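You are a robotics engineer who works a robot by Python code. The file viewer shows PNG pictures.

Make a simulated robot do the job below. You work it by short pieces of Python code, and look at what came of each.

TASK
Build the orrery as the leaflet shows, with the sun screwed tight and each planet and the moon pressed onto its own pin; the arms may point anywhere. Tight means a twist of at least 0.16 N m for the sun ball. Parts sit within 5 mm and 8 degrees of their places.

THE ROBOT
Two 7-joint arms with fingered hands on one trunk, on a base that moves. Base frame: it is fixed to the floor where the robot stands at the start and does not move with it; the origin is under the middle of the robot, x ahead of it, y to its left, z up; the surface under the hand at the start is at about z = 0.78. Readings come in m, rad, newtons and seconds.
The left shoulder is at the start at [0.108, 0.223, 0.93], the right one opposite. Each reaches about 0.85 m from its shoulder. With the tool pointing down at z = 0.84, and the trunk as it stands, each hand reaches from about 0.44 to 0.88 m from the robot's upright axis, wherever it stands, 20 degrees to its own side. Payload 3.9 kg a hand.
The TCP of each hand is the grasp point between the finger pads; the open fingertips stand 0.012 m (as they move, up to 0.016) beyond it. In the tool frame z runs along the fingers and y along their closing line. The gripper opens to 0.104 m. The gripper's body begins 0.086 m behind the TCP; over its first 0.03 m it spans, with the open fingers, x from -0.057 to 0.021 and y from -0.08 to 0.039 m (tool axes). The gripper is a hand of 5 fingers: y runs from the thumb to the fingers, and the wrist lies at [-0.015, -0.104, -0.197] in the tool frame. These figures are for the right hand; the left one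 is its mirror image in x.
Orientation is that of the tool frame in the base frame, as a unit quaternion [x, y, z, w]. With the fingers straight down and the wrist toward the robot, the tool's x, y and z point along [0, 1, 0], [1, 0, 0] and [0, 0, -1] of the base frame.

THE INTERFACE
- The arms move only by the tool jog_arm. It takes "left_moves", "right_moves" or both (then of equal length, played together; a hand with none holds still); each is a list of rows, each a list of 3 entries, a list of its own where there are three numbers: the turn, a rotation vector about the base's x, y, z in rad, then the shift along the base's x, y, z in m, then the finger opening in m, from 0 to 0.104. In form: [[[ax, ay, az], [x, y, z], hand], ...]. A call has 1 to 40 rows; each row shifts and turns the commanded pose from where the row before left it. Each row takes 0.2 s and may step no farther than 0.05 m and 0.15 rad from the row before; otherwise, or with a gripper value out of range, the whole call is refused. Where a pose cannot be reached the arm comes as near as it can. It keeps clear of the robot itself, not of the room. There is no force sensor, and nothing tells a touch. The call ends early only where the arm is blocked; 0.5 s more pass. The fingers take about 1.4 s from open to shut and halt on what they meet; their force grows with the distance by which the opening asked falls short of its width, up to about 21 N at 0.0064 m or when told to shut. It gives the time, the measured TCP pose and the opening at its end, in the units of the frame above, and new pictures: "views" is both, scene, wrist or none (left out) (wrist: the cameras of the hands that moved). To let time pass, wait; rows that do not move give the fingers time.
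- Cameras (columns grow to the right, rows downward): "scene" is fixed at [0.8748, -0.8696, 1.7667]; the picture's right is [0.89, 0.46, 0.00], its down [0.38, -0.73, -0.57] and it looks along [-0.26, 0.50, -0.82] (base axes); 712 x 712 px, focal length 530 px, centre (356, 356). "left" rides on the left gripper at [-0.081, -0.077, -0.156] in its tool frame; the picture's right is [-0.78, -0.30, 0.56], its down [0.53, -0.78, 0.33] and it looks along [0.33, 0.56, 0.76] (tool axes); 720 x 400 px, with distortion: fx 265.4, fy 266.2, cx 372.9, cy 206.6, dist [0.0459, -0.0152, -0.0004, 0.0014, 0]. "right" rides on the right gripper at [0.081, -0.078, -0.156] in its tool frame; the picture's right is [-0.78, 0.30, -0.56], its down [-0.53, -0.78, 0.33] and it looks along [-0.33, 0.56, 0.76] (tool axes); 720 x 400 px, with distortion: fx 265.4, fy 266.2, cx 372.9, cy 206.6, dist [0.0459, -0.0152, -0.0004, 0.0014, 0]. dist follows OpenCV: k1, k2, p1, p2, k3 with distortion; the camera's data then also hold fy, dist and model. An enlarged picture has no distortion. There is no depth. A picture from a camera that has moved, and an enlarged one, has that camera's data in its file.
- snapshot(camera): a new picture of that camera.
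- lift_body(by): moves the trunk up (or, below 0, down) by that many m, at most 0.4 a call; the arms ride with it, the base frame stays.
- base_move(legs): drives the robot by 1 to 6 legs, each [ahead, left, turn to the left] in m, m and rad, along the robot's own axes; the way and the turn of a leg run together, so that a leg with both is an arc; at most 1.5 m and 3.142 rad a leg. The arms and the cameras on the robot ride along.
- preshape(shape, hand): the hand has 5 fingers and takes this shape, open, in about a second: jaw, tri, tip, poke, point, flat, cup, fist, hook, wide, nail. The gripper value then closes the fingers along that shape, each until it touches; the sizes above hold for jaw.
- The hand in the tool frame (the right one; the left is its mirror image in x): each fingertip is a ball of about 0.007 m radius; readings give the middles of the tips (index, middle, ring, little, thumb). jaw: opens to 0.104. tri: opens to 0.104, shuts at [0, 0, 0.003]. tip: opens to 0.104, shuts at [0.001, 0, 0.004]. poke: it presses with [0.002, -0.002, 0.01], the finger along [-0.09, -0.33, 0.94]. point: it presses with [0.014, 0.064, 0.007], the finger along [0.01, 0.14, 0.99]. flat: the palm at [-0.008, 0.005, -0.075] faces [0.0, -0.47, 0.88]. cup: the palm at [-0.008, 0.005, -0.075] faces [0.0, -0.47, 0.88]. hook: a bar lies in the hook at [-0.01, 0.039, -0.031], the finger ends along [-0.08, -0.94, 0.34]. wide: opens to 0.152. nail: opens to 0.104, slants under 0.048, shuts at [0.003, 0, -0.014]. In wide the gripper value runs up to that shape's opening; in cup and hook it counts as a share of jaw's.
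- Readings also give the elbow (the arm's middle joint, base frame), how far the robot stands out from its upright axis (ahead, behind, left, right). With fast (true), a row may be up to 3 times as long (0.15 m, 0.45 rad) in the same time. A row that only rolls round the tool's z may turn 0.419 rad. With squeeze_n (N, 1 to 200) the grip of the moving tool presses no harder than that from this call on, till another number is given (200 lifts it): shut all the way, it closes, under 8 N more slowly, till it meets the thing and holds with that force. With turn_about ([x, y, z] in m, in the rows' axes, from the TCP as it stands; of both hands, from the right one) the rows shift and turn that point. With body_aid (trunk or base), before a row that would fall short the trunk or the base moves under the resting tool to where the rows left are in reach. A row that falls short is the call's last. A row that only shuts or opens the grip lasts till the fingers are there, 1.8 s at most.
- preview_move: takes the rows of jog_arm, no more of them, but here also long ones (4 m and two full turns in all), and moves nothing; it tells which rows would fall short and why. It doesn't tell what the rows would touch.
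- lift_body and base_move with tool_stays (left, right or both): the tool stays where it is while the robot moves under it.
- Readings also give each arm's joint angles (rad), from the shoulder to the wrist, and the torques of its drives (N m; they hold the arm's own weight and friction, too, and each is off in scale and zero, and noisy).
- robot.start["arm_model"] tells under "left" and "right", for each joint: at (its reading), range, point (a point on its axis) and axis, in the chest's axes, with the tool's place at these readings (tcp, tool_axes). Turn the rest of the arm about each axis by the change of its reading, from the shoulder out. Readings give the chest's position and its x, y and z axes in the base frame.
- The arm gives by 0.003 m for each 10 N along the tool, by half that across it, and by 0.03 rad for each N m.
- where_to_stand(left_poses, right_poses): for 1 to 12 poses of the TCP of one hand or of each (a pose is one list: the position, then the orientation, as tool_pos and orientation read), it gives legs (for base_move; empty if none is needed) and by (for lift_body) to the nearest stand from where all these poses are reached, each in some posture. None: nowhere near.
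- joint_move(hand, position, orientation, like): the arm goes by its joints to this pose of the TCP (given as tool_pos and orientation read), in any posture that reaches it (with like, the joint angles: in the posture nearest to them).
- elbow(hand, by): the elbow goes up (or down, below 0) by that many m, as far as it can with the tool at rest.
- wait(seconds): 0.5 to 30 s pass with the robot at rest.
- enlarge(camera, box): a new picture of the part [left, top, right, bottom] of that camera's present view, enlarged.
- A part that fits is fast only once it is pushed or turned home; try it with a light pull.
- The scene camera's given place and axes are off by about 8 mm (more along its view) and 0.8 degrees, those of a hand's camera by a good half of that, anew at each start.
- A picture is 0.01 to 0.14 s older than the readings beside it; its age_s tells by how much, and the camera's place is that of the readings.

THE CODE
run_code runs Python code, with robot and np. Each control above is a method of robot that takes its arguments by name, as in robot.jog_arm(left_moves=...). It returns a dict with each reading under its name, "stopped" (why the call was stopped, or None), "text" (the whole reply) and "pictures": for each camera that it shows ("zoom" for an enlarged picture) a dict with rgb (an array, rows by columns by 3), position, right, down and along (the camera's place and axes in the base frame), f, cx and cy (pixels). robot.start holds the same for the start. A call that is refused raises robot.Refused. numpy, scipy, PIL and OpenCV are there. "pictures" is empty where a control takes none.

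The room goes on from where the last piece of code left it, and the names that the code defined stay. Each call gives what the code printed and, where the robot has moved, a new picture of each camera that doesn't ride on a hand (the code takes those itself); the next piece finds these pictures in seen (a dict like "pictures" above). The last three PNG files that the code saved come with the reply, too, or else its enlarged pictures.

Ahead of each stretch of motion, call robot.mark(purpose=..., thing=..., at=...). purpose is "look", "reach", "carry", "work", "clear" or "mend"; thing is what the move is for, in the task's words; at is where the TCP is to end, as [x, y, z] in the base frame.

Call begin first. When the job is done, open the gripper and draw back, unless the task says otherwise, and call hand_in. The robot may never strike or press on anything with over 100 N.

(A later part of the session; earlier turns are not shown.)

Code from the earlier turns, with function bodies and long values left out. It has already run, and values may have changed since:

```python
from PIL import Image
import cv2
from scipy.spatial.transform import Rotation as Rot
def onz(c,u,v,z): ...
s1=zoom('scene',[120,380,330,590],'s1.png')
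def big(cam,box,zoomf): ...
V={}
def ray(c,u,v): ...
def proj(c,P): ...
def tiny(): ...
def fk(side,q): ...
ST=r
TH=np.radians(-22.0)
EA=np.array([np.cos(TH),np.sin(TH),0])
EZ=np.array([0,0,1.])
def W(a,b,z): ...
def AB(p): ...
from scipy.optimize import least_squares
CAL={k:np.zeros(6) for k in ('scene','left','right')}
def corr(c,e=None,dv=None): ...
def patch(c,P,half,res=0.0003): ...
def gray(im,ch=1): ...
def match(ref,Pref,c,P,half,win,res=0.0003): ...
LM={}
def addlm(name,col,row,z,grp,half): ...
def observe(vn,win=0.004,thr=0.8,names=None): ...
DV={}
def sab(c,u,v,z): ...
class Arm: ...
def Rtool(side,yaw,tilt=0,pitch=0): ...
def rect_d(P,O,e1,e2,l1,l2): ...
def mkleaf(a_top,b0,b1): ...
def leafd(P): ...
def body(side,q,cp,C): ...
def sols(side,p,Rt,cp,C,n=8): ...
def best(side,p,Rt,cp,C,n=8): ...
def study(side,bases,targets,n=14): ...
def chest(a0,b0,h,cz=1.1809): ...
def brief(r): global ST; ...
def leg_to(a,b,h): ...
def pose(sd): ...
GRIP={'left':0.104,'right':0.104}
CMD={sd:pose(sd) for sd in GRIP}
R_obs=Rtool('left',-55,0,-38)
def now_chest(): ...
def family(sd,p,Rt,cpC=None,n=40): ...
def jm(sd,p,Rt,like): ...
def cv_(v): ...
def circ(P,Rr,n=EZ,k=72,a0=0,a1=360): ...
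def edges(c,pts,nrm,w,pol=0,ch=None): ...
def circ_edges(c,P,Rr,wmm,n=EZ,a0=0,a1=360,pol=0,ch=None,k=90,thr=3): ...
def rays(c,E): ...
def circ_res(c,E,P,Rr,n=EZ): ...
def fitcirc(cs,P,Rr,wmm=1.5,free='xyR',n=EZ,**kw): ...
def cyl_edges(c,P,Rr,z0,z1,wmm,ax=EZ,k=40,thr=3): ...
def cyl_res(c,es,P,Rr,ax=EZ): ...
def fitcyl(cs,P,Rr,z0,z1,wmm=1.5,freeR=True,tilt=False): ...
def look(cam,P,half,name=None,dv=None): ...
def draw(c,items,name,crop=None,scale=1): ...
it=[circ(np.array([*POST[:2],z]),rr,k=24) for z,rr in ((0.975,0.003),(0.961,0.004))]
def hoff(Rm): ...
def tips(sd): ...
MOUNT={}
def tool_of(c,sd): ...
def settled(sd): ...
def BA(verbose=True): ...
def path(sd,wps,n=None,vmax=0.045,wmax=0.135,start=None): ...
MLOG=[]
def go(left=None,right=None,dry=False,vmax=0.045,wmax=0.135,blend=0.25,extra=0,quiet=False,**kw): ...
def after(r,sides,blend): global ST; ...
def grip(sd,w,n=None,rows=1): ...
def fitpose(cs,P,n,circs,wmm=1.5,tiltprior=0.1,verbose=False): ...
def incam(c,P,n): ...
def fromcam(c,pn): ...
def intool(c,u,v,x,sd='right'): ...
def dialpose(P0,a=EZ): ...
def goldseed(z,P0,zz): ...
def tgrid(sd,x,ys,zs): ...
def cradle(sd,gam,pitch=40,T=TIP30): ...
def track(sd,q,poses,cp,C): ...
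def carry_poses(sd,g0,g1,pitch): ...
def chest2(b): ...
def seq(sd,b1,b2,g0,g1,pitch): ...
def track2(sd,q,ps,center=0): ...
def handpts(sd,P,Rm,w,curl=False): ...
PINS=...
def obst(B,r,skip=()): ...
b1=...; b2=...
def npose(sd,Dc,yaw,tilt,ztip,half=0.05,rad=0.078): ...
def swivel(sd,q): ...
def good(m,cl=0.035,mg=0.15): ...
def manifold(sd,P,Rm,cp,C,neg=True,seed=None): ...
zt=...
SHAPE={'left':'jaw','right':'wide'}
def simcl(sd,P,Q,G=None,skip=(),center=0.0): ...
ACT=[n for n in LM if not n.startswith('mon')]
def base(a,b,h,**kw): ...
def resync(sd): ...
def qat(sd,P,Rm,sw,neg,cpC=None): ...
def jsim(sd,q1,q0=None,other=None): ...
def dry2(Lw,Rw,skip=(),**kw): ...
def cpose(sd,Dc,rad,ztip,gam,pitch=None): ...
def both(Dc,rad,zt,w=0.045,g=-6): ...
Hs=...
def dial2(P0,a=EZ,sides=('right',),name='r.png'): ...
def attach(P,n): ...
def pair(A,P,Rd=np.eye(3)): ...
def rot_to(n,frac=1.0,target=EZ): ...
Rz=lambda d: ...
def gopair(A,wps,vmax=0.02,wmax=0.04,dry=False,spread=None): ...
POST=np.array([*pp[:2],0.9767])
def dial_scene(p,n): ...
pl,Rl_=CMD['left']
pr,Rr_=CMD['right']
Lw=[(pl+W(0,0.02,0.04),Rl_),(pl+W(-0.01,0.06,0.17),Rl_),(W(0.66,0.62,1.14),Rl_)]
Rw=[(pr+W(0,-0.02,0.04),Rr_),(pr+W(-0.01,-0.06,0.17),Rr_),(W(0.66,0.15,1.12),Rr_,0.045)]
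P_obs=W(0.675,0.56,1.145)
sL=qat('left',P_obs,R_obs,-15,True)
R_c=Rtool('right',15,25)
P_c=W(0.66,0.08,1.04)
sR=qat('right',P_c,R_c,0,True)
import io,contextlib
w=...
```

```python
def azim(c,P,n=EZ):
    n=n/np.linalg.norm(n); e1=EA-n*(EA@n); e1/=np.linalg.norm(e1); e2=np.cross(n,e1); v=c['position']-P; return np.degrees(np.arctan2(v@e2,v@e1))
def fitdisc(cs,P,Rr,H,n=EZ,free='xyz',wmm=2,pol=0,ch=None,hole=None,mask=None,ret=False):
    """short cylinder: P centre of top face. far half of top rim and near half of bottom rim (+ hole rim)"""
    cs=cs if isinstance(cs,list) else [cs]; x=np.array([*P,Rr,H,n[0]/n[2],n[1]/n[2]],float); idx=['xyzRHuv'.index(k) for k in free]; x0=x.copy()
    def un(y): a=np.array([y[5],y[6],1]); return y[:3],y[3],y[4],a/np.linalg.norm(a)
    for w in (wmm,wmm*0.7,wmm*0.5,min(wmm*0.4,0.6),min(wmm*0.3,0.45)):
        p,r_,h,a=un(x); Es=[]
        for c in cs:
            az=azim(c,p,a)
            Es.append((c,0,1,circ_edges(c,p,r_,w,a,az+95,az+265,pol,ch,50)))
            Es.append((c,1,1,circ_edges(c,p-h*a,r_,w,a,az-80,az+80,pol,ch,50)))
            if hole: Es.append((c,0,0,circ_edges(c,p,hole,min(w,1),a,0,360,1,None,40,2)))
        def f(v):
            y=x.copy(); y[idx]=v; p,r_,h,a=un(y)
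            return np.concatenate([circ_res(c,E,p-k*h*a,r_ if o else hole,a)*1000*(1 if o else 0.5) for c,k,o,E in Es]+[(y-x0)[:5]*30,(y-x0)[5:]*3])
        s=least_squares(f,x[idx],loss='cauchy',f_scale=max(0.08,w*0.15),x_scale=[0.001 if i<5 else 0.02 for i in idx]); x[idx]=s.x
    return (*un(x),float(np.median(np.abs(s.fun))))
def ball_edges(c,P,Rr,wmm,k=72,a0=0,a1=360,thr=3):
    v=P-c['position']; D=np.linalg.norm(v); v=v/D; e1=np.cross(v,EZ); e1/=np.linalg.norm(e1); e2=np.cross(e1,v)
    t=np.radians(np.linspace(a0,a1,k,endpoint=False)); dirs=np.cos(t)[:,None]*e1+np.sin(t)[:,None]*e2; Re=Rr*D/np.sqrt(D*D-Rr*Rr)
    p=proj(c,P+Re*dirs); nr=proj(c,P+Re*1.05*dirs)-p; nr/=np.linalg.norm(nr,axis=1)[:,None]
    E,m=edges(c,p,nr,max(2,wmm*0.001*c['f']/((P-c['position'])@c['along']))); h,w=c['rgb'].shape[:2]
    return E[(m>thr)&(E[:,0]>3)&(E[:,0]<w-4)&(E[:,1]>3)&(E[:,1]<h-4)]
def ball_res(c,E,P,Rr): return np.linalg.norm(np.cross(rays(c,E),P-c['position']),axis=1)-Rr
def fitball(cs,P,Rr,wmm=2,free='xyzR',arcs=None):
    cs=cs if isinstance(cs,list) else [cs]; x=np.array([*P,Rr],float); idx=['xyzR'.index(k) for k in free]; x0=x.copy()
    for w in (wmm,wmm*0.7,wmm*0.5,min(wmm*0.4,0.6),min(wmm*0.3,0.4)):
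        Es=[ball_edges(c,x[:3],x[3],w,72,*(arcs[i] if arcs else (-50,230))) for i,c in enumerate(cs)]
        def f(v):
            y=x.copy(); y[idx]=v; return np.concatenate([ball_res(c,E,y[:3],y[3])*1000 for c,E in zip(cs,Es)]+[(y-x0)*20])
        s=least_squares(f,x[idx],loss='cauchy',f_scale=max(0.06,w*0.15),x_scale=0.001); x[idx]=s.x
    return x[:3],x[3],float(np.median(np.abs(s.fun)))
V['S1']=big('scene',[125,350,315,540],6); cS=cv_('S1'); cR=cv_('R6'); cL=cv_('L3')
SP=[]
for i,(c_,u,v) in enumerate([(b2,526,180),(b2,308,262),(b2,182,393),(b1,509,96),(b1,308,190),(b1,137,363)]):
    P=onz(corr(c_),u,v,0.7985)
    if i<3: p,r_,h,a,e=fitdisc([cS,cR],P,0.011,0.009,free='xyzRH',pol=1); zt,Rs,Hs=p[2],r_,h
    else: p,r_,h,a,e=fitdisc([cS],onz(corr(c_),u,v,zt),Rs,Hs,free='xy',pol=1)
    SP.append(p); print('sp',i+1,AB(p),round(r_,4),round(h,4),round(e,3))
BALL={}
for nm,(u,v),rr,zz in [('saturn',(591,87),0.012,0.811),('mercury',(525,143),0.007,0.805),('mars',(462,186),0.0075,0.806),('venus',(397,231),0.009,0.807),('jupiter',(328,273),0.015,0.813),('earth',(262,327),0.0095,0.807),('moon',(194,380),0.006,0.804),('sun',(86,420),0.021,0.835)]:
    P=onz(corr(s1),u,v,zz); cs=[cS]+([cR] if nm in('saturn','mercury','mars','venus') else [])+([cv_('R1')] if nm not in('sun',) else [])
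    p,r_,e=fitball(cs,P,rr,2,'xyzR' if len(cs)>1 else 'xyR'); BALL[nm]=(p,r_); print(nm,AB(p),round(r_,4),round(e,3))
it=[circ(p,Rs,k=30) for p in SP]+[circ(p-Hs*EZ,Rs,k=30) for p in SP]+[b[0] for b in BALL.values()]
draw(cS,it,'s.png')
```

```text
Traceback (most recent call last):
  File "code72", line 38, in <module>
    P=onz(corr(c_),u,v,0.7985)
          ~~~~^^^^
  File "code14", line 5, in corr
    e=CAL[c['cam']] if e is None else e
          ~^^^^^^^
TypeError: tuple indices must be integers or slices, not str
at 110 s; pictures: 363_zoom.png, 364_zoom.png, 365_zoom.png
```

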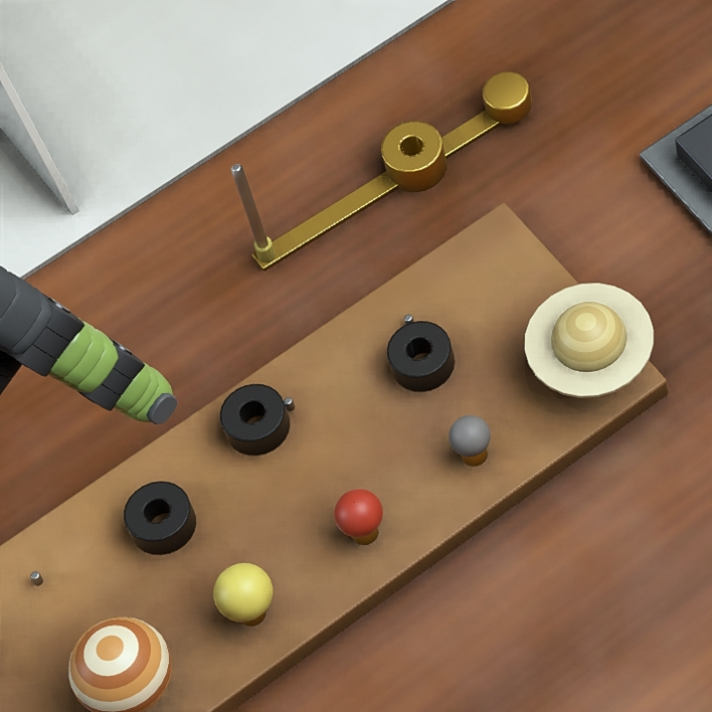

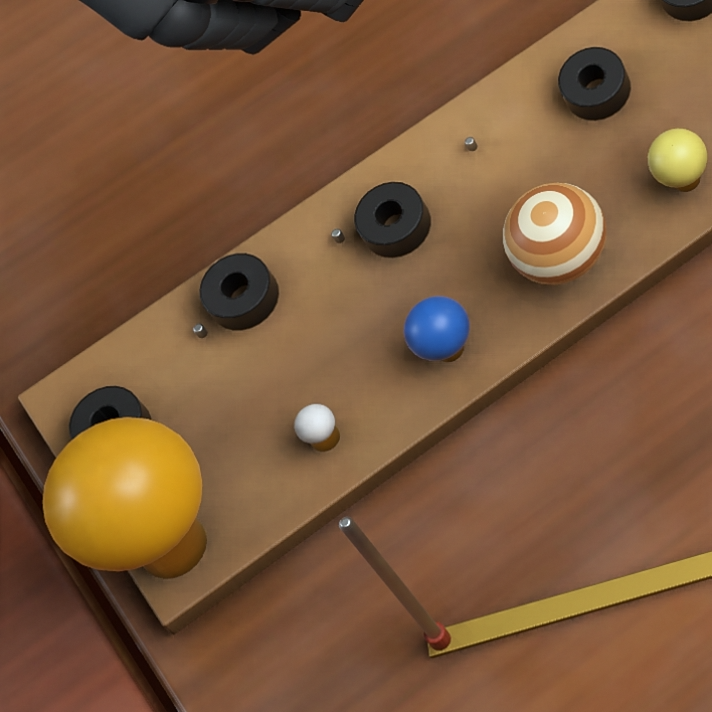

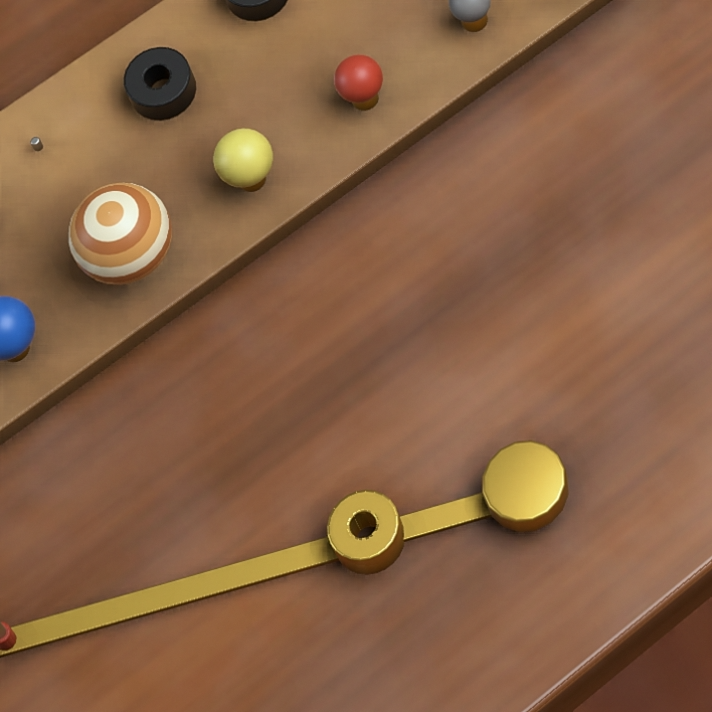

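```python
SP=[]
for i,(a_,b_) in enumerate([(0.6122,-0.2613),(0.5947,-0.3179),(0.6047,-0.3631),(0.6022,-0.4393),(0.5913,-0.489),(0.6031,-0.5416)]):
    P=W(a_,b_,0.800); P=fitdisc([cS],P,0.011,0.01,free='xy',wmm=3,pol=1)[0]
    if i<3: p,r_,h,a,e=fitdisc([cS,cR],P,0.011,0.01,free='xyzRH',pol=1); zt,Rs,Hs=p[2],r_,h
    else: p,r_,h,a,e=fitdisc([cS],onz(cS,*proj(cS,P),zt),Rs,Hs,free='xy',pol=1)
    SP.append(p); print('sp',i+1,AB(p),round(r_,4),round(h,4),round(e,3))
BALL={}
for nm,(u,v),rr,zz in [('saturn',(591,87),0.012,0.811),('mercury',(525,143),0.007,0.805),('mars',(462,186),0.0075,0.806),('venus',(397,231),0.009,0.807),('jupiter',(328,273),0.015,0.813),('earth',(262,327),0.0095,0.807),('moon',(194,380),0.006,0.804),('sun',(86,420),0.021,0.835)]:
    P=onz(corr(s1),u,v,zz); cs=[cS]+([cR] if nm in('saturn','mercury','mars','venus') else [])+([cv_('R1')] if nm not in('sun',) else [])
    p,r_,e=fitball(cs,P,rr,2,'xyzR' if len(cs)>1 else 'xyR'); BALL[nm]=(p,r_); print(nm,AB(p),round(r_,4),round(e,3))
it=[circ(p,Rs,k=30) for p in SP]+[circ(p-Hs*EZ,Rs,k=30) for p in SP]+[b[0] for b in BALL.values()]
draw(cS,it,'s.png')
```

```text
sp 1 [ 0.6105 -0.2632  0.8012] 0.0109 0.011 0.041
sp 2 [ 0.593  -0.3201  0.8009] 0.011 0.0105 0.044
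sp 3 [ 0.6027 -0.3648  0.8008] 0.011 0.0105 0.05
sp 4 [ 0.6003 -0.4413  0.8008] 0.011 0.0105 0.027
sp 5 [ 0.5892 -0.4913  0.8008] 0.011 0.0105 0.032
sp 6 [ 0.6018 -0.5441  0.8008] 0.011 0.0105 0.029
saturn [ 0.6514 -0.2198  0.811 ] 0.0127 0.086
mercury [ 0.6505 -0.2707  0.8037] 0.007 0.044
mars [ 0.6498 -0.3157  0.8049] 0.0079 0.035
venus [ 0.6491 -0.3608  0.8067] 0.0094 0.073
jupiter [ 0.6474 -0.4053  0.8131] 0.0153 0.267
earth [ 0.6477 -0.4507  0.8073] 0.0097 0.08
moon [ 0.6471 -0.4958  0.8026] 0.0059 0.056
sun [ 0.6447 -0.5491  0.835 ] 0.022 0.036
at 110 s; pictures: s.png
```

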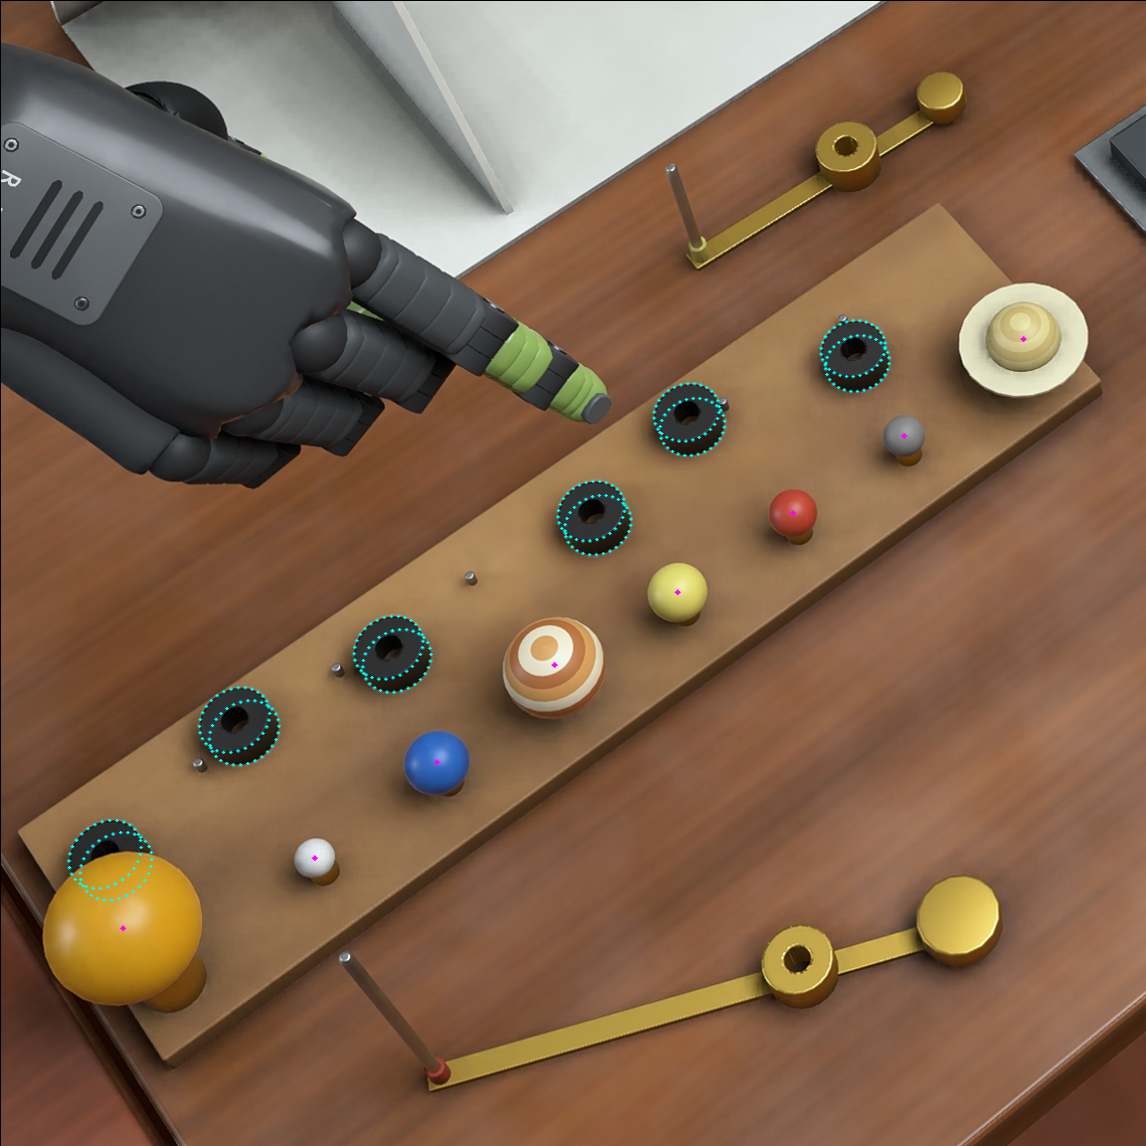

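```python
for nm,u,v,x in [('midPIP',422,385,-0.011),('ringPIP',355,425,-0.028),('litPIP',272,462,-0.043),('midMCP',330,345,-0.011),('ringMCP',262,400,-0.03),('litMCP',172,455,-0.048),('idxMCP',362,245,0.009),('idxPIP',487,335,0.004),('idxDIP',548,380,0.001)]:
    print(nm,intool(cS,u,v,x))
for i,(u,v) in enumerate([(843,319),(724,403),(470,577),(337,669),(199,764)]):
    p=onz(cS,u,v,0.7945); PINS['peg%d'%i]=(np.array([*p[:2],0.78]),0.7948,0.0016); print(AB(p))
PINS['peg5']=(W(0.5885,-0.3607,0.78),0.7948,0.0016)
for i,p in enumerate(SP): PINS['sp%d'%(i+1)]=(np.array([*p[:2],0.78]),0.8008,0.011)
PINS['venpin']=(W(0.534,-0.278,0.78),0.838,0.003); PINS['marspin']=(W(0.723,-0.503,0.78),0.89,0.003); PINS['ring']=(np.array([*BALL['saturn'][0][:2],0.78]),0.8125,0.023)
def obst(B,r,skip=()):
    o={'leaf':(leafd(B)-r).min()}
    for k,(p,top,rr) in PINS.items():
        if k in skip: continue
        dh=(np.linalg.norm((B-p)[:,:2],axis=1)-rr).clip(0); dv=(B[:,2]-top).clip(0); o[k]=(np.hypot(dh,dv)-r).min()
    for k,(p,rr) in BALL.items():
        if k not in skip: o['B'+k]=(np.linalg.norm(B-p,axis=1)-rr-r).min()
    k=min(o,key=o.get); return float(o[k]),k
_handpts=handpts
def handpts(sd,P,Rm,w,curl=False):
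    if not curl: return _handpts(sd,P,Rm,w,False)
    sg=1 if sd=='right' else -1; y=w/2+0.0068
    tip=np.array([0,y,0.0035]); dip=np.array([0.001,y+0.008*(1-w/0.14)+0.001,-0.0115]); pip=np.array([0.004,0.027+y*0.5,-0.036]); mcp=np.array([0.009,0.026,-0.075])
    L_=[(*tip,0.0065),(*(tip+dip)/2,0.007),(*dip,0.0078),(*(dip+pip)/2,0.008),(*pip,0.009),(*(pip+mcp)/2,0.0095),(*mcp,0.012)]
    for x,zp,yp in ((-0.011,-0.03,0.03),(-0.028,-0.037,0.026),(-0.043,-0.05,0.018)):
        L_+=[(x,yp,zp,0.009),(x,yp-0.02,zp+0.002,0.008),(x,-0.005,zp-0.013,0.007),(x*1.05,0.026,(zp-0.08)/2,0.01),(x*1.1,0.024,-0.08,0.012)]
    L_+=[(0,-y-0.001,0.003,0.0075),(0,-y-0.004,-0.009,0.0085),(0,-y-0.006,-0.021,0.01),(0,-0.02-y*0.6,-0.04,0.012),(0,-0.028-y*0.45,-0.058,0.016),(-0.002,-0.052,-0.09,0.023)]
    for x in (-0.001,-0.036):
        for yy,zz in ((0.015,-0.095),(-0.02,-0.105),(-0.05,-0.125)): L_.append((x,yy,zz,0.023))
    L_+=[(-0.015,-0.075,-0.158,0.042),(-0.015,-0.104,-0.197,0.048),(0.085,-0.084,-0.164,0.026),(0.05,-0.115,-0.2,0.012)]
    A=np.array(L_); return P+(A[:,:3]*[sg,1,1])@Rm.T,A[:,3]
def pinch(sd,Pc,Rm): return Pc-Rm@np.array([0,0,0.0033])
for i in range(6):
    for tl in (25,0):
        s='sp%d tilt %d:'%(i+1,tl)
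        for y in (-30,-15,0,15,30,45,60,90):
            Rm=Rtool('right',y,tl); P=pinch('right',np.array([*SP[i][:2],0.7978]),Rm); d,k=obst(*handpts('right',P,Rm,0.030,True),('sp%d'%(i+1),)); s+=' %d:%.0f%s'%(y,d*1000,k[:4])
        print(s)
```

```text
midPIP [-0.011   0.0426 -0.0398]
ringPIP [-0.028   0.0328 -0.0404]
litPIP [-0.043   0.0279 -0.0563]
midMCP [-0.011   0.0286 -0.0625]
ringMCP [-0.03    0.0228 -0.0662]
litMCP [-0.048   0.0215 -0.0847]
idxMCP [ 0.009   0.0061 -0.0373]
idxPIP [ 0.004   0.0376 -0.0163]
idxDIP [ 0.001   0.0525 -0.0041]
[ 0.5953 -0.2574  0.7945]
[ 0.5951 -0.3074  0.7945]
[ 0.5931 -0.4076  0.7945]
[ 0.5924 -0.4575  0.7945]
[ 0.5916 -0.5075  0.7945]
sp1 tilt 25: -30:-1peg0 -15:-1peg0 0:-1Bmer 15:2Bmer 30:4Bmer 45:1ring 60:-1ring 90:-1Bsat
sp1 tilt 0: -30:-1peg0 -15:-1peg0 0:1peg0 15:5peg0 30:2ring 45:-0ring 60:2ring 90:12ring
sp2 tilt 25: -30:-8leaf -15:3leaf 0:12sp3 15:8Bven 30:5Bven 45:5Bven 60:2Bmar 90:2peg1
sp2 tilt 0: -30:13peg1 -15:9leaf 0:9leaf 15:12peg1 30:9peg1 45:6peg1 60:3peg1 90:2peg1
sp3 tilt 25: -30:0leaf -15:-0peg5 0:-3Bjup 15:-10Bjup 30:-9Bjup 45:-9Bjup 60:-6Bjup 90:-2Bven
sp3 tilt 0: -30:1peg5 -15:-0peg5 0:1peg5 15:3Bven 30:8peg5 45:12peg5 60:14sp2 90:4sp2
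sp4 tilt 25: -30:10Bear -15:4Bear 0:2Bear 15:2Bear 30:0Bear 45:-3Bear 60:-3peg3 90:-10Bjup
sp4 tilt 0: -30:5Bear -15:2Bear 0:4Bear 15:8Bjup 30:4peg3 45:-0peg3 60:-3peg3 90:2peg3
sp5 tilt 25: -30:9Bsun -15:11Bsun 0:-1Bsun 15:-18Bsun 30:-20Bsun 45:-15Bsun 60:-9Bsun 90:-1peg4
sp5 tilt 0: -30:9peg4 -15:14peg4 0:11Bsun 15:7Bsun 30:7Bsun 45:10Bsun 60:6peg4 90:-1peg4
sp6 tilt 25: -30:-1Bsun -15:-11Bsun 0:-22Bsun 15:-27Bsun 30:-18Bsun 45:-21Bsun 60:-17Bsun 90:-24Bsun
sp6 tilt 0: -30:-18Bsun -15:-25Bsun 0:-21Bsun 15:-19Bsun 30:-22Bsun 45:-24Bsun 60:-16Bsun 90:-16Bsun
at 110 s; pictures: none, as the robot has not moved
```

```python
PINS['peg5']=(W(0.594,-0.3575,0.78),0.7948,0.0016)
for i in range(6):
    for tl in (25,0):
        res=[]
        for y in range(-100,101,10):
            Rm=Rtool('right',y,tl); P=pinch('right',np.array([*SP[i][:2],0.7978]),Rm); d,k=obst(*handpts('right',P,Rm,0.030,True),('sp%d'%(i+1),)); res.append((y,round(d*1000),k))
        print('sp%d tilt %d:'%(i+1,tl),' '.join('%d:%d'%r[:2] for r in res if r[1]>=5))
cp,C=now_chest()
for i,y,tl in [(3,-30,25),(3,-50,25),(4,-20,25),(4,-40,25),(5,-50,25),(5,-70,25),(1,0,25)]:
    Rm=Rtool('right',y,tl); P=pinch('right',np.array([*SP[i][:2],0.7978]),Rm); print(i+1,y,good(manifold('right',P,Rm,cp,C,True,np.array(ST['right_joint angles'])),0.025,0.1))
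```

```text
sp1 tilt 25: -60:6
sp1 tilt 0: -100:9 -90:13 -80:11 -70:9 -60:6 20:5 70:5 80:9 90:12 100:12
sp2 tilt 25: -10:9 0:12 10:10 20:7 30:5 50:5
sp2 tilt 0: -60:6 -50:9 -40:11 -30:13 -20:10 -10:9 0:9 10:13 20:11 30:9 40:7 50:5
sp3 tilt 25: -70:5
sp3 tilt 0: -100:7 -90:5 -70:5 30:8 40:12 50:14 60:14 70:10 80:7
sp4 tilt 25: -40:13 -30:10 -20:5
sp4 tilt 0: -60:6 -50:9 -40:9 -30:5 10:7 20:7 100:5
sp5 tilt 25: -40:7 -30:9 -20:10 -10:8
sp5 tilt 0: -40:7 -30:9 -20:12 -10:12 0:11 10:8 20:6 30:7 40:10 50:8 60:6
sp6 tilt 25: -100:10 -90:8 -80:7 -70:7 -60:8 -50:11 -40:5
sp6 tilt 0: -100:11 -90:8 -80:7 -70:7
4 -30 [[-61, 23]]
4 -50 -
5 -20 [[-111, 19]]
5 -40 [[-93, 20]]
6 -50 [[-103, 20]]
6 -70 [[-71, 16]]
2 0 -
at 110 s; pictures: none, as the robot has not moved
```

```python
def spot(sd,P,Rr,H,half=0.03,pol=1,name=None,wmm=3):
    """where the hand camera sees a short cylinder whose top height is known"""
    z=look(sd,P,half); p,_,_,_,e=fitdisc(z,P,Rr,H,free='xy',wmm=wmm,pol=pol)
    if name: draw(z,[circ(p,Rr,k=36),circ(p-H*EZ,Rr,k=36)]+list(tips(sd)[[0,4]]),name)
    return p,e,z
i=4; R_g=Rtool('right',-20,25); Pg=pinch('right',np.array([*SP[i][:2],0.7978]),R_g)
Rw=[(W(0.61,-0.47,0.92),Rtool('right',-10,25),0.045),(Pg+[0,0,0.05],R_g,0.031),(Pg+[0,0,0.018],R_g,0.031)]
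dry2(None,Rw,skip=('sp5',))
robot.mark(purpose='reach',thing='spacer',at=list(Pg))
go(right=Rw)
p,e,z=spot('right',SP[i],0.011,0.0105,name='r.png'); print('seen-survey mm',AB(p-SP[i])*1000,e,ST['right_fingertips'])
pt,Rt=tool_of(robot.snapshot(camera='right')['pictures']['right'],'right'); print('cam-derived tcp - cmd',AB(pt-CMD['right'][0])*1000)
```

```text
right 7 ok True armcl 0.095 hand 0.013 Bsun@6 margin 0.66 end q [ 0.89  1.33 -1.66  1.73  0.13 -0.29  2.01] sw 1
hand to hand 0.460
t 112.4
 right [ 0.5902 -0.4946  0.8196] w 0.0301 err mm [ 1.4 -2.   0.8] deg [-0.2  0.1 -0.2] el [ 0.25 -0.65  1.19] cl 0.062 q [ 0.82  1.33 -1.57  1.74  0.18 -0.3   1.95]
seen-survey mm [ 0.2378 -0.313   0.    ] 0.03983431359098899 [[-0.0003, 0.0213, 0.0036], [-0.0092, -0.0046, -0.0469], [-0.0243, -0.0069, -0.0555], [-0.0358, -0.0075, -0.0627], [-0.0001, -0.024, 0.003]]
cam-derived tcp - cmd [ 1.5108 -0.1323 -0.3322]
at 112 s; pictures: scene, r.png
```

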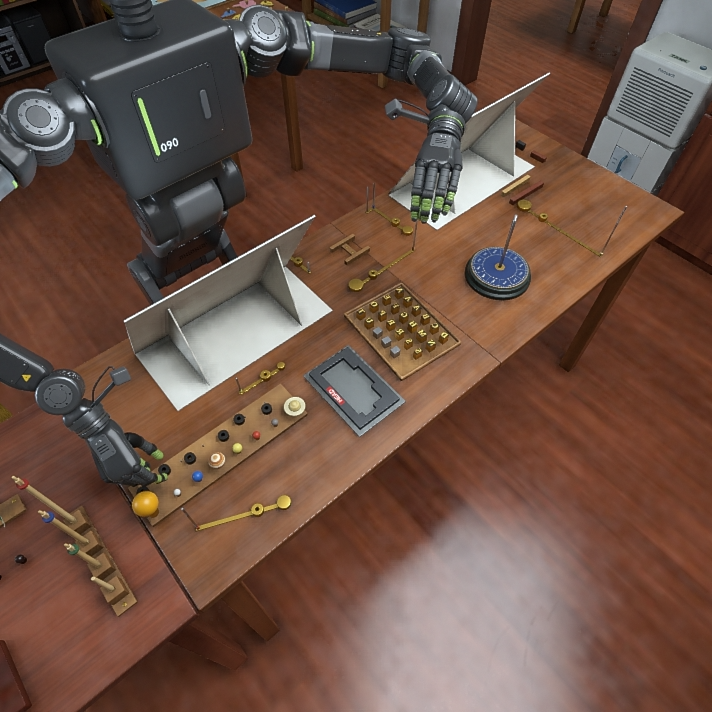

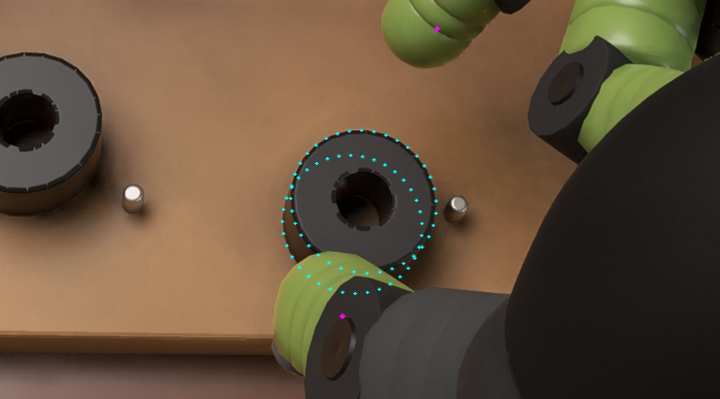

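```python
for sd in ('left','right'):
    m=[x for x in MLOG if x[0]==sd]; pm=np.mean([x[1] for x in m],0); Rm=Rot.from_matrix([x[2] for x in m]).mean().as_matrix()
    print(sd,len(m),pm,np.std([x[1] for x in m],0),Rot.from_matrix(Rm@MOUNT[sd][1].T).as_rotvec())
    stated=np.array([-0.081,-0.077,-0.156]) if sd=='left' else np.array([0.081,-0.078,-0.156])
    MOUNT[sd]=(np.clip(pm,stated-0.0005,stated+0.0005),Rm)
def look(cam,P,half,name=None,dv=None):
    c0=robot.snapshot(camera=cam)['pictures'][cam]; c0['cam']=cam; cc=corr(c0); u,v=proj(cc,P); d=(P-cc['position'])@cc['along']
    Wd,H=(712,712) if cam=='scene' else (720,400)
    hh=min(max(half/d*cc['f'],H/16),H/2); ww=hh*Wd/H
    l=min(max(u-ww,0),Wd-2*ww); t=min(max(v-hh,0),H-2*hh)
    z=robot.enlarge(camera=cam,box=[int(round(x)) for x in (l,t,l+2*ww,t+2*hh)])['pictures']['zoom']; z['cam']=cam
    if name: Image.fromarray(z['rgb']).save(name)
    o=corr(z,dv=dv)
    if cam!='scene': o['tool']=tool_of(z,cam)
    return o
def ctips(z): sd=z['cam']; return z['tool'][0]+np.array(ST[sd+'_fingertips'])@z['tool'][1].T
z=look('right',CMD['right'][0]-0.008*EZ,0.04); T=ctips(z)
pi_,ri,e=fitball(z,T[0],0.0065,1.5,'xyR',arcs=[(130,300)]); print('index',AB(pi_-T[0])*1000,ri,e)
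pt_,rt,e=fitball(z,T[4],0.008,1.5,'xyR',arcs=[(80,200)]); print('thumb',AB(pt_-T[4])*1000,rt,e)
def ring(c,P,Rr):
    v=P-c['position']; v/=np.linalg.norm(v); return circ(P,Rr,-v,40)
draw(z,[T[0],T[4],ring(z,pi_,ri),ring(z,pt_,rt)],'r.png')
```

```text
left 8 [-0.0797 -0.0776 -0.1553] [0.0006 0.0008 0.0011] [0.001  0.0001 0.0006]
right 24 [ 0.0816 -0.0779 -0.1549] [0.0015 0.001  0.0006] [ 0.0024  0.0012 -0.0013]
index [0.6385 0.6332 0.    ] 0.006904714489638965 0.030502067192223967
thumb [-0.0577  0.5096  0.    ] 0.007863210478723385 0.04714953311226334
at 112 s; pictures: r.png
```

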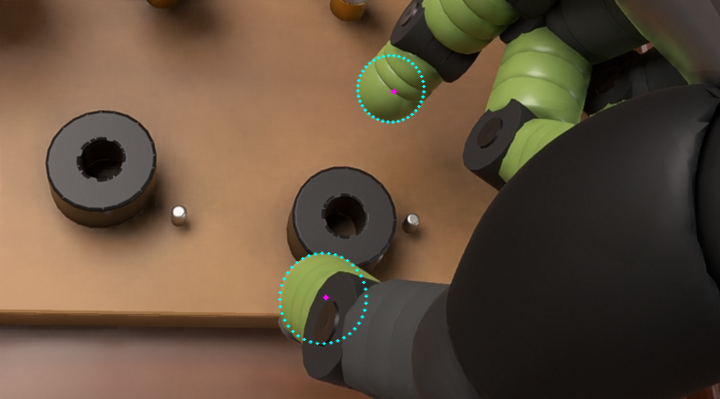

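```python
BIAS={'right':np.array([0.00065,0,0]),'left':np.zeros(3)}
def pcentre(z):
    sd=z['cam']; T=np.array(ST[sd+'_fingertips']); m=(T[0]+T[4])/2; m[0]=0.5*m[0]; m[1]=0.0; m[2]=0.0033
    return z['tool'][0]+z['tool'][1]@(m+BIAS[sd])
def aim(z,Pseen,zc):
    """commanded TCP that brings the pinch centre to Pseen (xy) and height zc"""
    sd=z['cam']; pc=pcentre(z); d=Pseen-pc; zest=pc[2]+0.6*(CMD[sd][0][2]-z['tool'][0][2]); d[2]=zc-zest
    return CMD[sd][0]+d
p,e,z=spot('right',SP[i],0.011,0.0105); Pg=aim(z,p,0.7984); print(AB(Pg-CMD['right'][0])*1000)
go(right=[(Pg+[0,0,0.009],R_g),(Pg,R_g)],vmax=0.008,blend=0)
grip('right',0.0,8)
robot.mark(purpose='carry',thing='spacer',at=list(W(0.677,0.40,0.83)))
go(right=[(Pg+[0,0,0.03],R_g)],vmax=0.012,blend=0)
z=look('right',CMD['right'][0],0.03); p0=pcentre(z)+0.0025*EZ
p,r_,h,a,e=fitdisc(z,p0,0.011,0.0105,free='xyzuv',pol=1,hole=0.0043); print(AB(p-pcentre(z))*1000,AB(a),e)
draw(z,[circ(p,0.011,a,36),circ(p-h*a,0.011,a,36),circ(p,0.0043,a,18)],'r.png')
zs=look('scene',CMD['right'][0],0.05,'s.png')
```

```text
[ -2.113    0.7133 -17.7365]
t 113.5
 right [ 0.5884 -0.4923  0.8028] w 0.0302 err mm [1.4 0.1 1.5] deg [-0.1 -0.3 -0.1] el [ 0.26 -0.64  1.18] cl 0.067 q [ 0.77  1.3  -1.57  1.69  0.04 -0.29  2.08]
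t 114.6
 right [ 0.588  -0.4923  0.8027] w 0.0165 err mm [1.1 0.1 1.4] deg [-0.3 -0.2 -0.1] el [ 0.26 -0.64  1.18] cl 0.067 q [ 0.78  1.3  -1.57  1.69  0.04 -0.29  2.07]
t 115.9
 right [ 0.5881 -0.4921  0.8312] w 0.0164 err mm [ 1.1  0.3 -0.1] deg [-0.2 -0.1 -0.2] el [ 0.25 -0.65  1.2 ] cl 0.055 q [ 0.88  1.36 -1.63  1.77  0.2  -0.31  1.95]
[-2.127  -0.0306  2.5413] [-0.0776  0.0335  0.9964] 0.04697769260923485
at 116 s; pictures: scene, r.png, s.png
```

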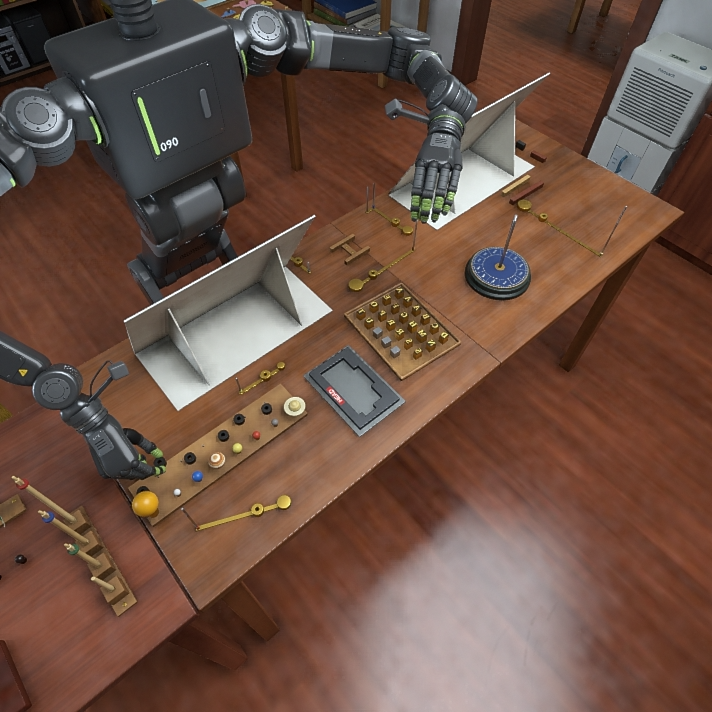

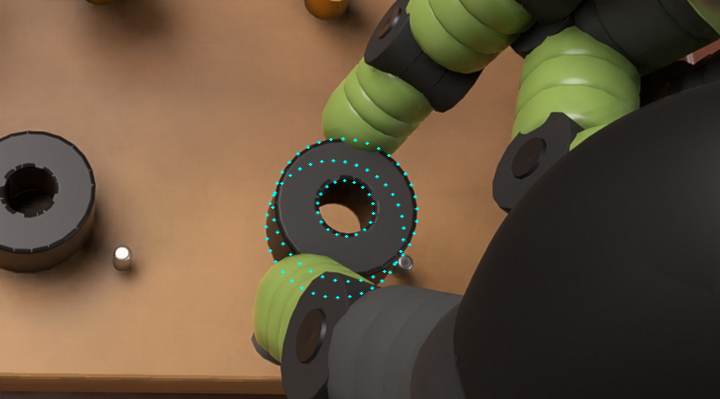

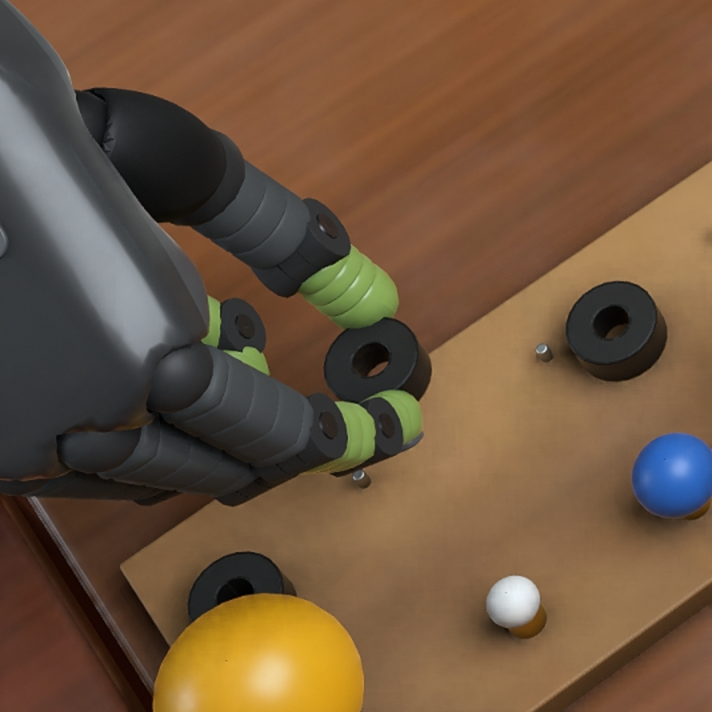

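```python
def shift(c,d): o=dict(c); o['position']=c['position']+d; return o
def pin_cam(z,Pknown,Rr=0.011,H=0.0105,pol=1):
    """shift a hand camera so that a known part is seen at its place"""
    p=fitdisc(z,Pknown,Rr,H,free='xy',wmm=3,pol=pol)[0]; return Pknown-p
zw=look('right',(CMD['right'][0]+SP[3])/2,0.045); d=pin_cam(zw,SP[3]); print('cam shift',AB(d)*1000)
z2=shift(z,d); zs=look('scene',CMD['right'][0],0.03)
p,r_,h,a,e=fitdisc([z2,zs],p+d,0.011,0.0105,a,free='xyzuv',pol=1,wmm=1.5); print(AB(p),AB(a),np.degrees(np.arccos(a[2])),e)
T=ctips(z)+d+z['tool'][1]@BIAS['right']
for t in T[[0,4]]: print('tip below top mm',round(-(t-p)@a*1000,1),'radial',round(np.linalg.norm(np.cross(t-p,a))*1000,1))
print(ST['right_fingertips'])
it=[circ(p,0.011,a,36),circ(p-h*a,0.011,a,36),T[0],T[4]]
draw(z2,it,'r.png'); draw(zs,it+[ring(zs,T[0],0.0069),ring(zs,T[4],0.0079)],'s.png',crop=(p,200),scale=1.6)
```

```text
cam shift [0.5703 0.4403 0.    ]
[ 0.5877 -0.49    0.8303] [ 0.0815 -0.032   0.9962] 5.021355540361342 0.0854547047751883
tip below top mm 2.0 radial 16.6
tip below top mm 4.3 radial 16.2
[[0.0007, 0.015, 0.0042], [-0.0083, -0.0028, -0.0548], [-0.025, -0.0063, -0.0621], [-0.0362, -0.0059, -0.0678], [-0.0002, -0.0177, 0.003]]
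at 116 s; pictures: r.png, s.png
```

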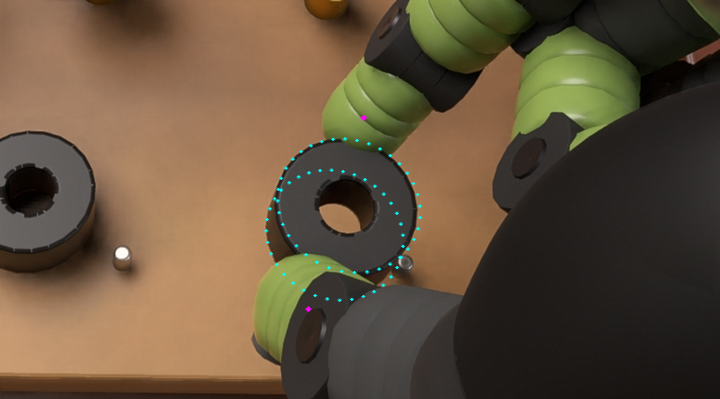

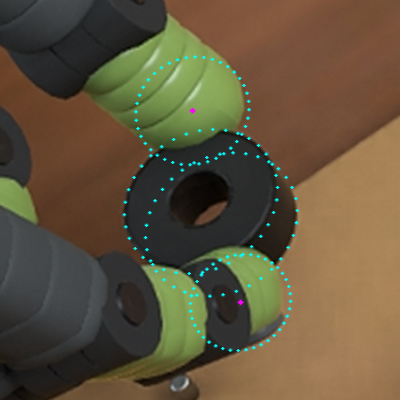

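```python
def crop(c,P,half,out=420,gamma=0.55):
    """virtual camera looking at P, resampled"""
    v=P-c['position']; D=np.linalg.norm(v); v=v/D; r_=np.cross(v,EZ) if abs(v[2])<0.999 else c['right']; r_/=np.linalg.norm(r_); d_=np.cross(v,r_)
    f=out/2/(half/D); g=(np.arange(out)+0.5-out/2)/f
    Q=c['position']+v+g[None,:,None]*r_+g[:,None,None]*d_; p=proj(c,Q).astype(np.float32)
    im=cv2.remap(c['rgb'],p[...,0],p[...,1],cv2.INTER_CUBIC); im=(255*(im/255.)**gamma).astype(np.uint8)
    return dict(position=c['position'],right=r_,down=d_,along=v,f=f,cx=out/2,cy=out/2,rgb=im,cam=c.get('cam'))
def sheet(cs,items,name): Image.fromarray(np.hstack([draw(c,items,None) for c in cs])).save(name)
zr=shift(look('right',p,0.02),d); zl=look('left',p,0.03)
k1=crop(zr,p,0.024); k2=crop(zs,p,0.024); sheet([k1,k2],[],'k.png')
```

```text
at 116 s; pictures: k.png
```

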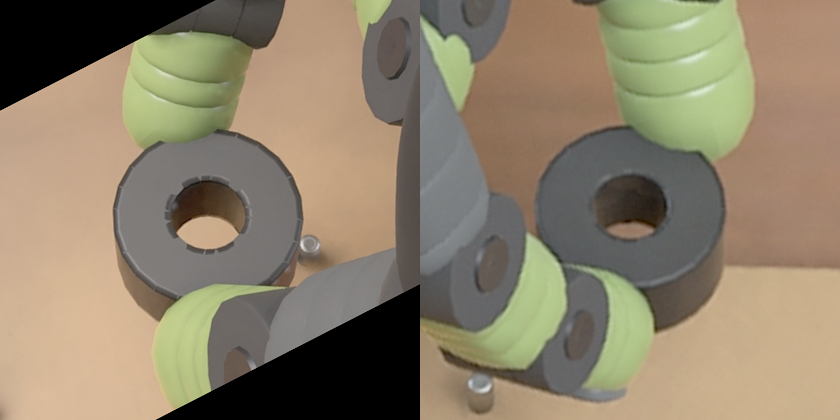

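```python
box=[280,200,400,267]
u,v=proj(corr({**robot.snapshot(camera='right')['pictures']['right'],'cam':'right'}),p); box=[int(u-60),int(v-33),int(u+60),int(v+34)]; print(box)
za=robot.enlarge(camera='right',box=box)['pictures']['zoom']
r=robot.wait(seconds=2); ST=r; print(r['right_width'])
zb=robot.enlarge(camera='right',box=box)['pictures']['zoom']
ga=za['rgb'][...,1].astype(np.float32); gb=zb['rgb'][...,1].astype(np.float32)
t=ga[120:240,290:430]; m=cv2.matchTemplate(gb,t,cv2.TM_CCOEFF_NORMED); i_,j_=np.unravel_index(m.argmax(),m.shape)
print('shift px',i_-120+0.5*(m[i_-1,j_]-m[i_+1,j_])/(m[i_-1,j_]-2*m[i_,j_]+m[i_+1,j_]),j_-290+0.5*(m[i_,j_-1]-m[i_,j_+1])/(m[i_,j_-1]-2*m[i_,j_]+m[i_,j_+1]),m.max(),'px/mm',za['f']/190); tiny()
```

```text
[311, 222, 431, 289]
0.0164
shift px -0.01075118500739336 -0.0048902276903390884 0.9991792 px/mm 8.372105263157895
at 118 s; pictures: scene, t.png
```

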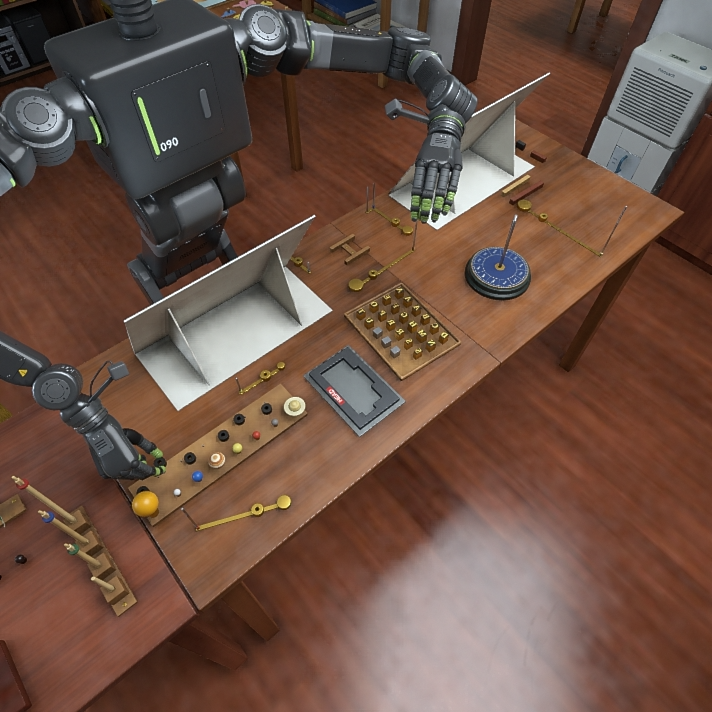

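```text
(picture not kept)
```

```python
def basepos(): return AB(list(ST['robot x, y, heading'][:2])+[0])
def inhand(z,P,n): Rm=z['tool'][1]; return Rm.T@(P-z['tool'][0]),Rm.T@n
def base(a,b,h,**kw):
    r=robot.base_move(legs=[leg_to(a,b,h)],**kw); global ST; ST=r
    for sd in CMD: resync(sd)
    cp,C=now_chest(); print('t %.1f'%r['clock'],r['stopped'],'base',basepos()[:2],'h %.1f'%np.degrees(r['robot x, y, heading'][2]-TH),[(sd,AB(CMD[sd][0]).round(3).tolist()) for sd in CMD])
SB=0.38
R_p=Rtool('right',15,25); b0=basepos()[1]
Rw=[(W(0.61,-0.48,0.92),Rtool('right',-15,25)),(W(0.66,-0.33,1.01),Rtool('right',0,25)),(W(0.674,b0+0.40-SB,1.02),R_p)]
dry2(None,Rw)
go(right=Rw)
base(0.17,SB,0)
z=look('right',CMD['right'][0],0.045,'r.png'); zl=look('left',POST+[0,0,0.02],0.045,'l.png')
```

```text
right 13 ok True armcl 0.095 hand 0.032 Bsun@0 margin 0.59 end q [ 1.52  0.53 -1.71  1.72  1.08 -0.75  1.3 ] sw 7
hand to hand 0.155
t 121.5
 right [ 0.6764 -0.0928  1.0194] w 0.0164 err mm [ 2.4  0.4 -0.6] deg [-0.   0.  -0.3] el [ 0.47 -0.48  1.24] cl 0.140 q [ 1.49  0.54 -1.67  1.72  1.06 -0.77  1.29]
t 124.9 None base [0.1701 0.3759] h 0.4 [('left', [0.664, 0.573, 1.146]), ('right', [0.677, 0.394, 1.02])]
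at 125 s; pictures: scene, r.png, l.png
```

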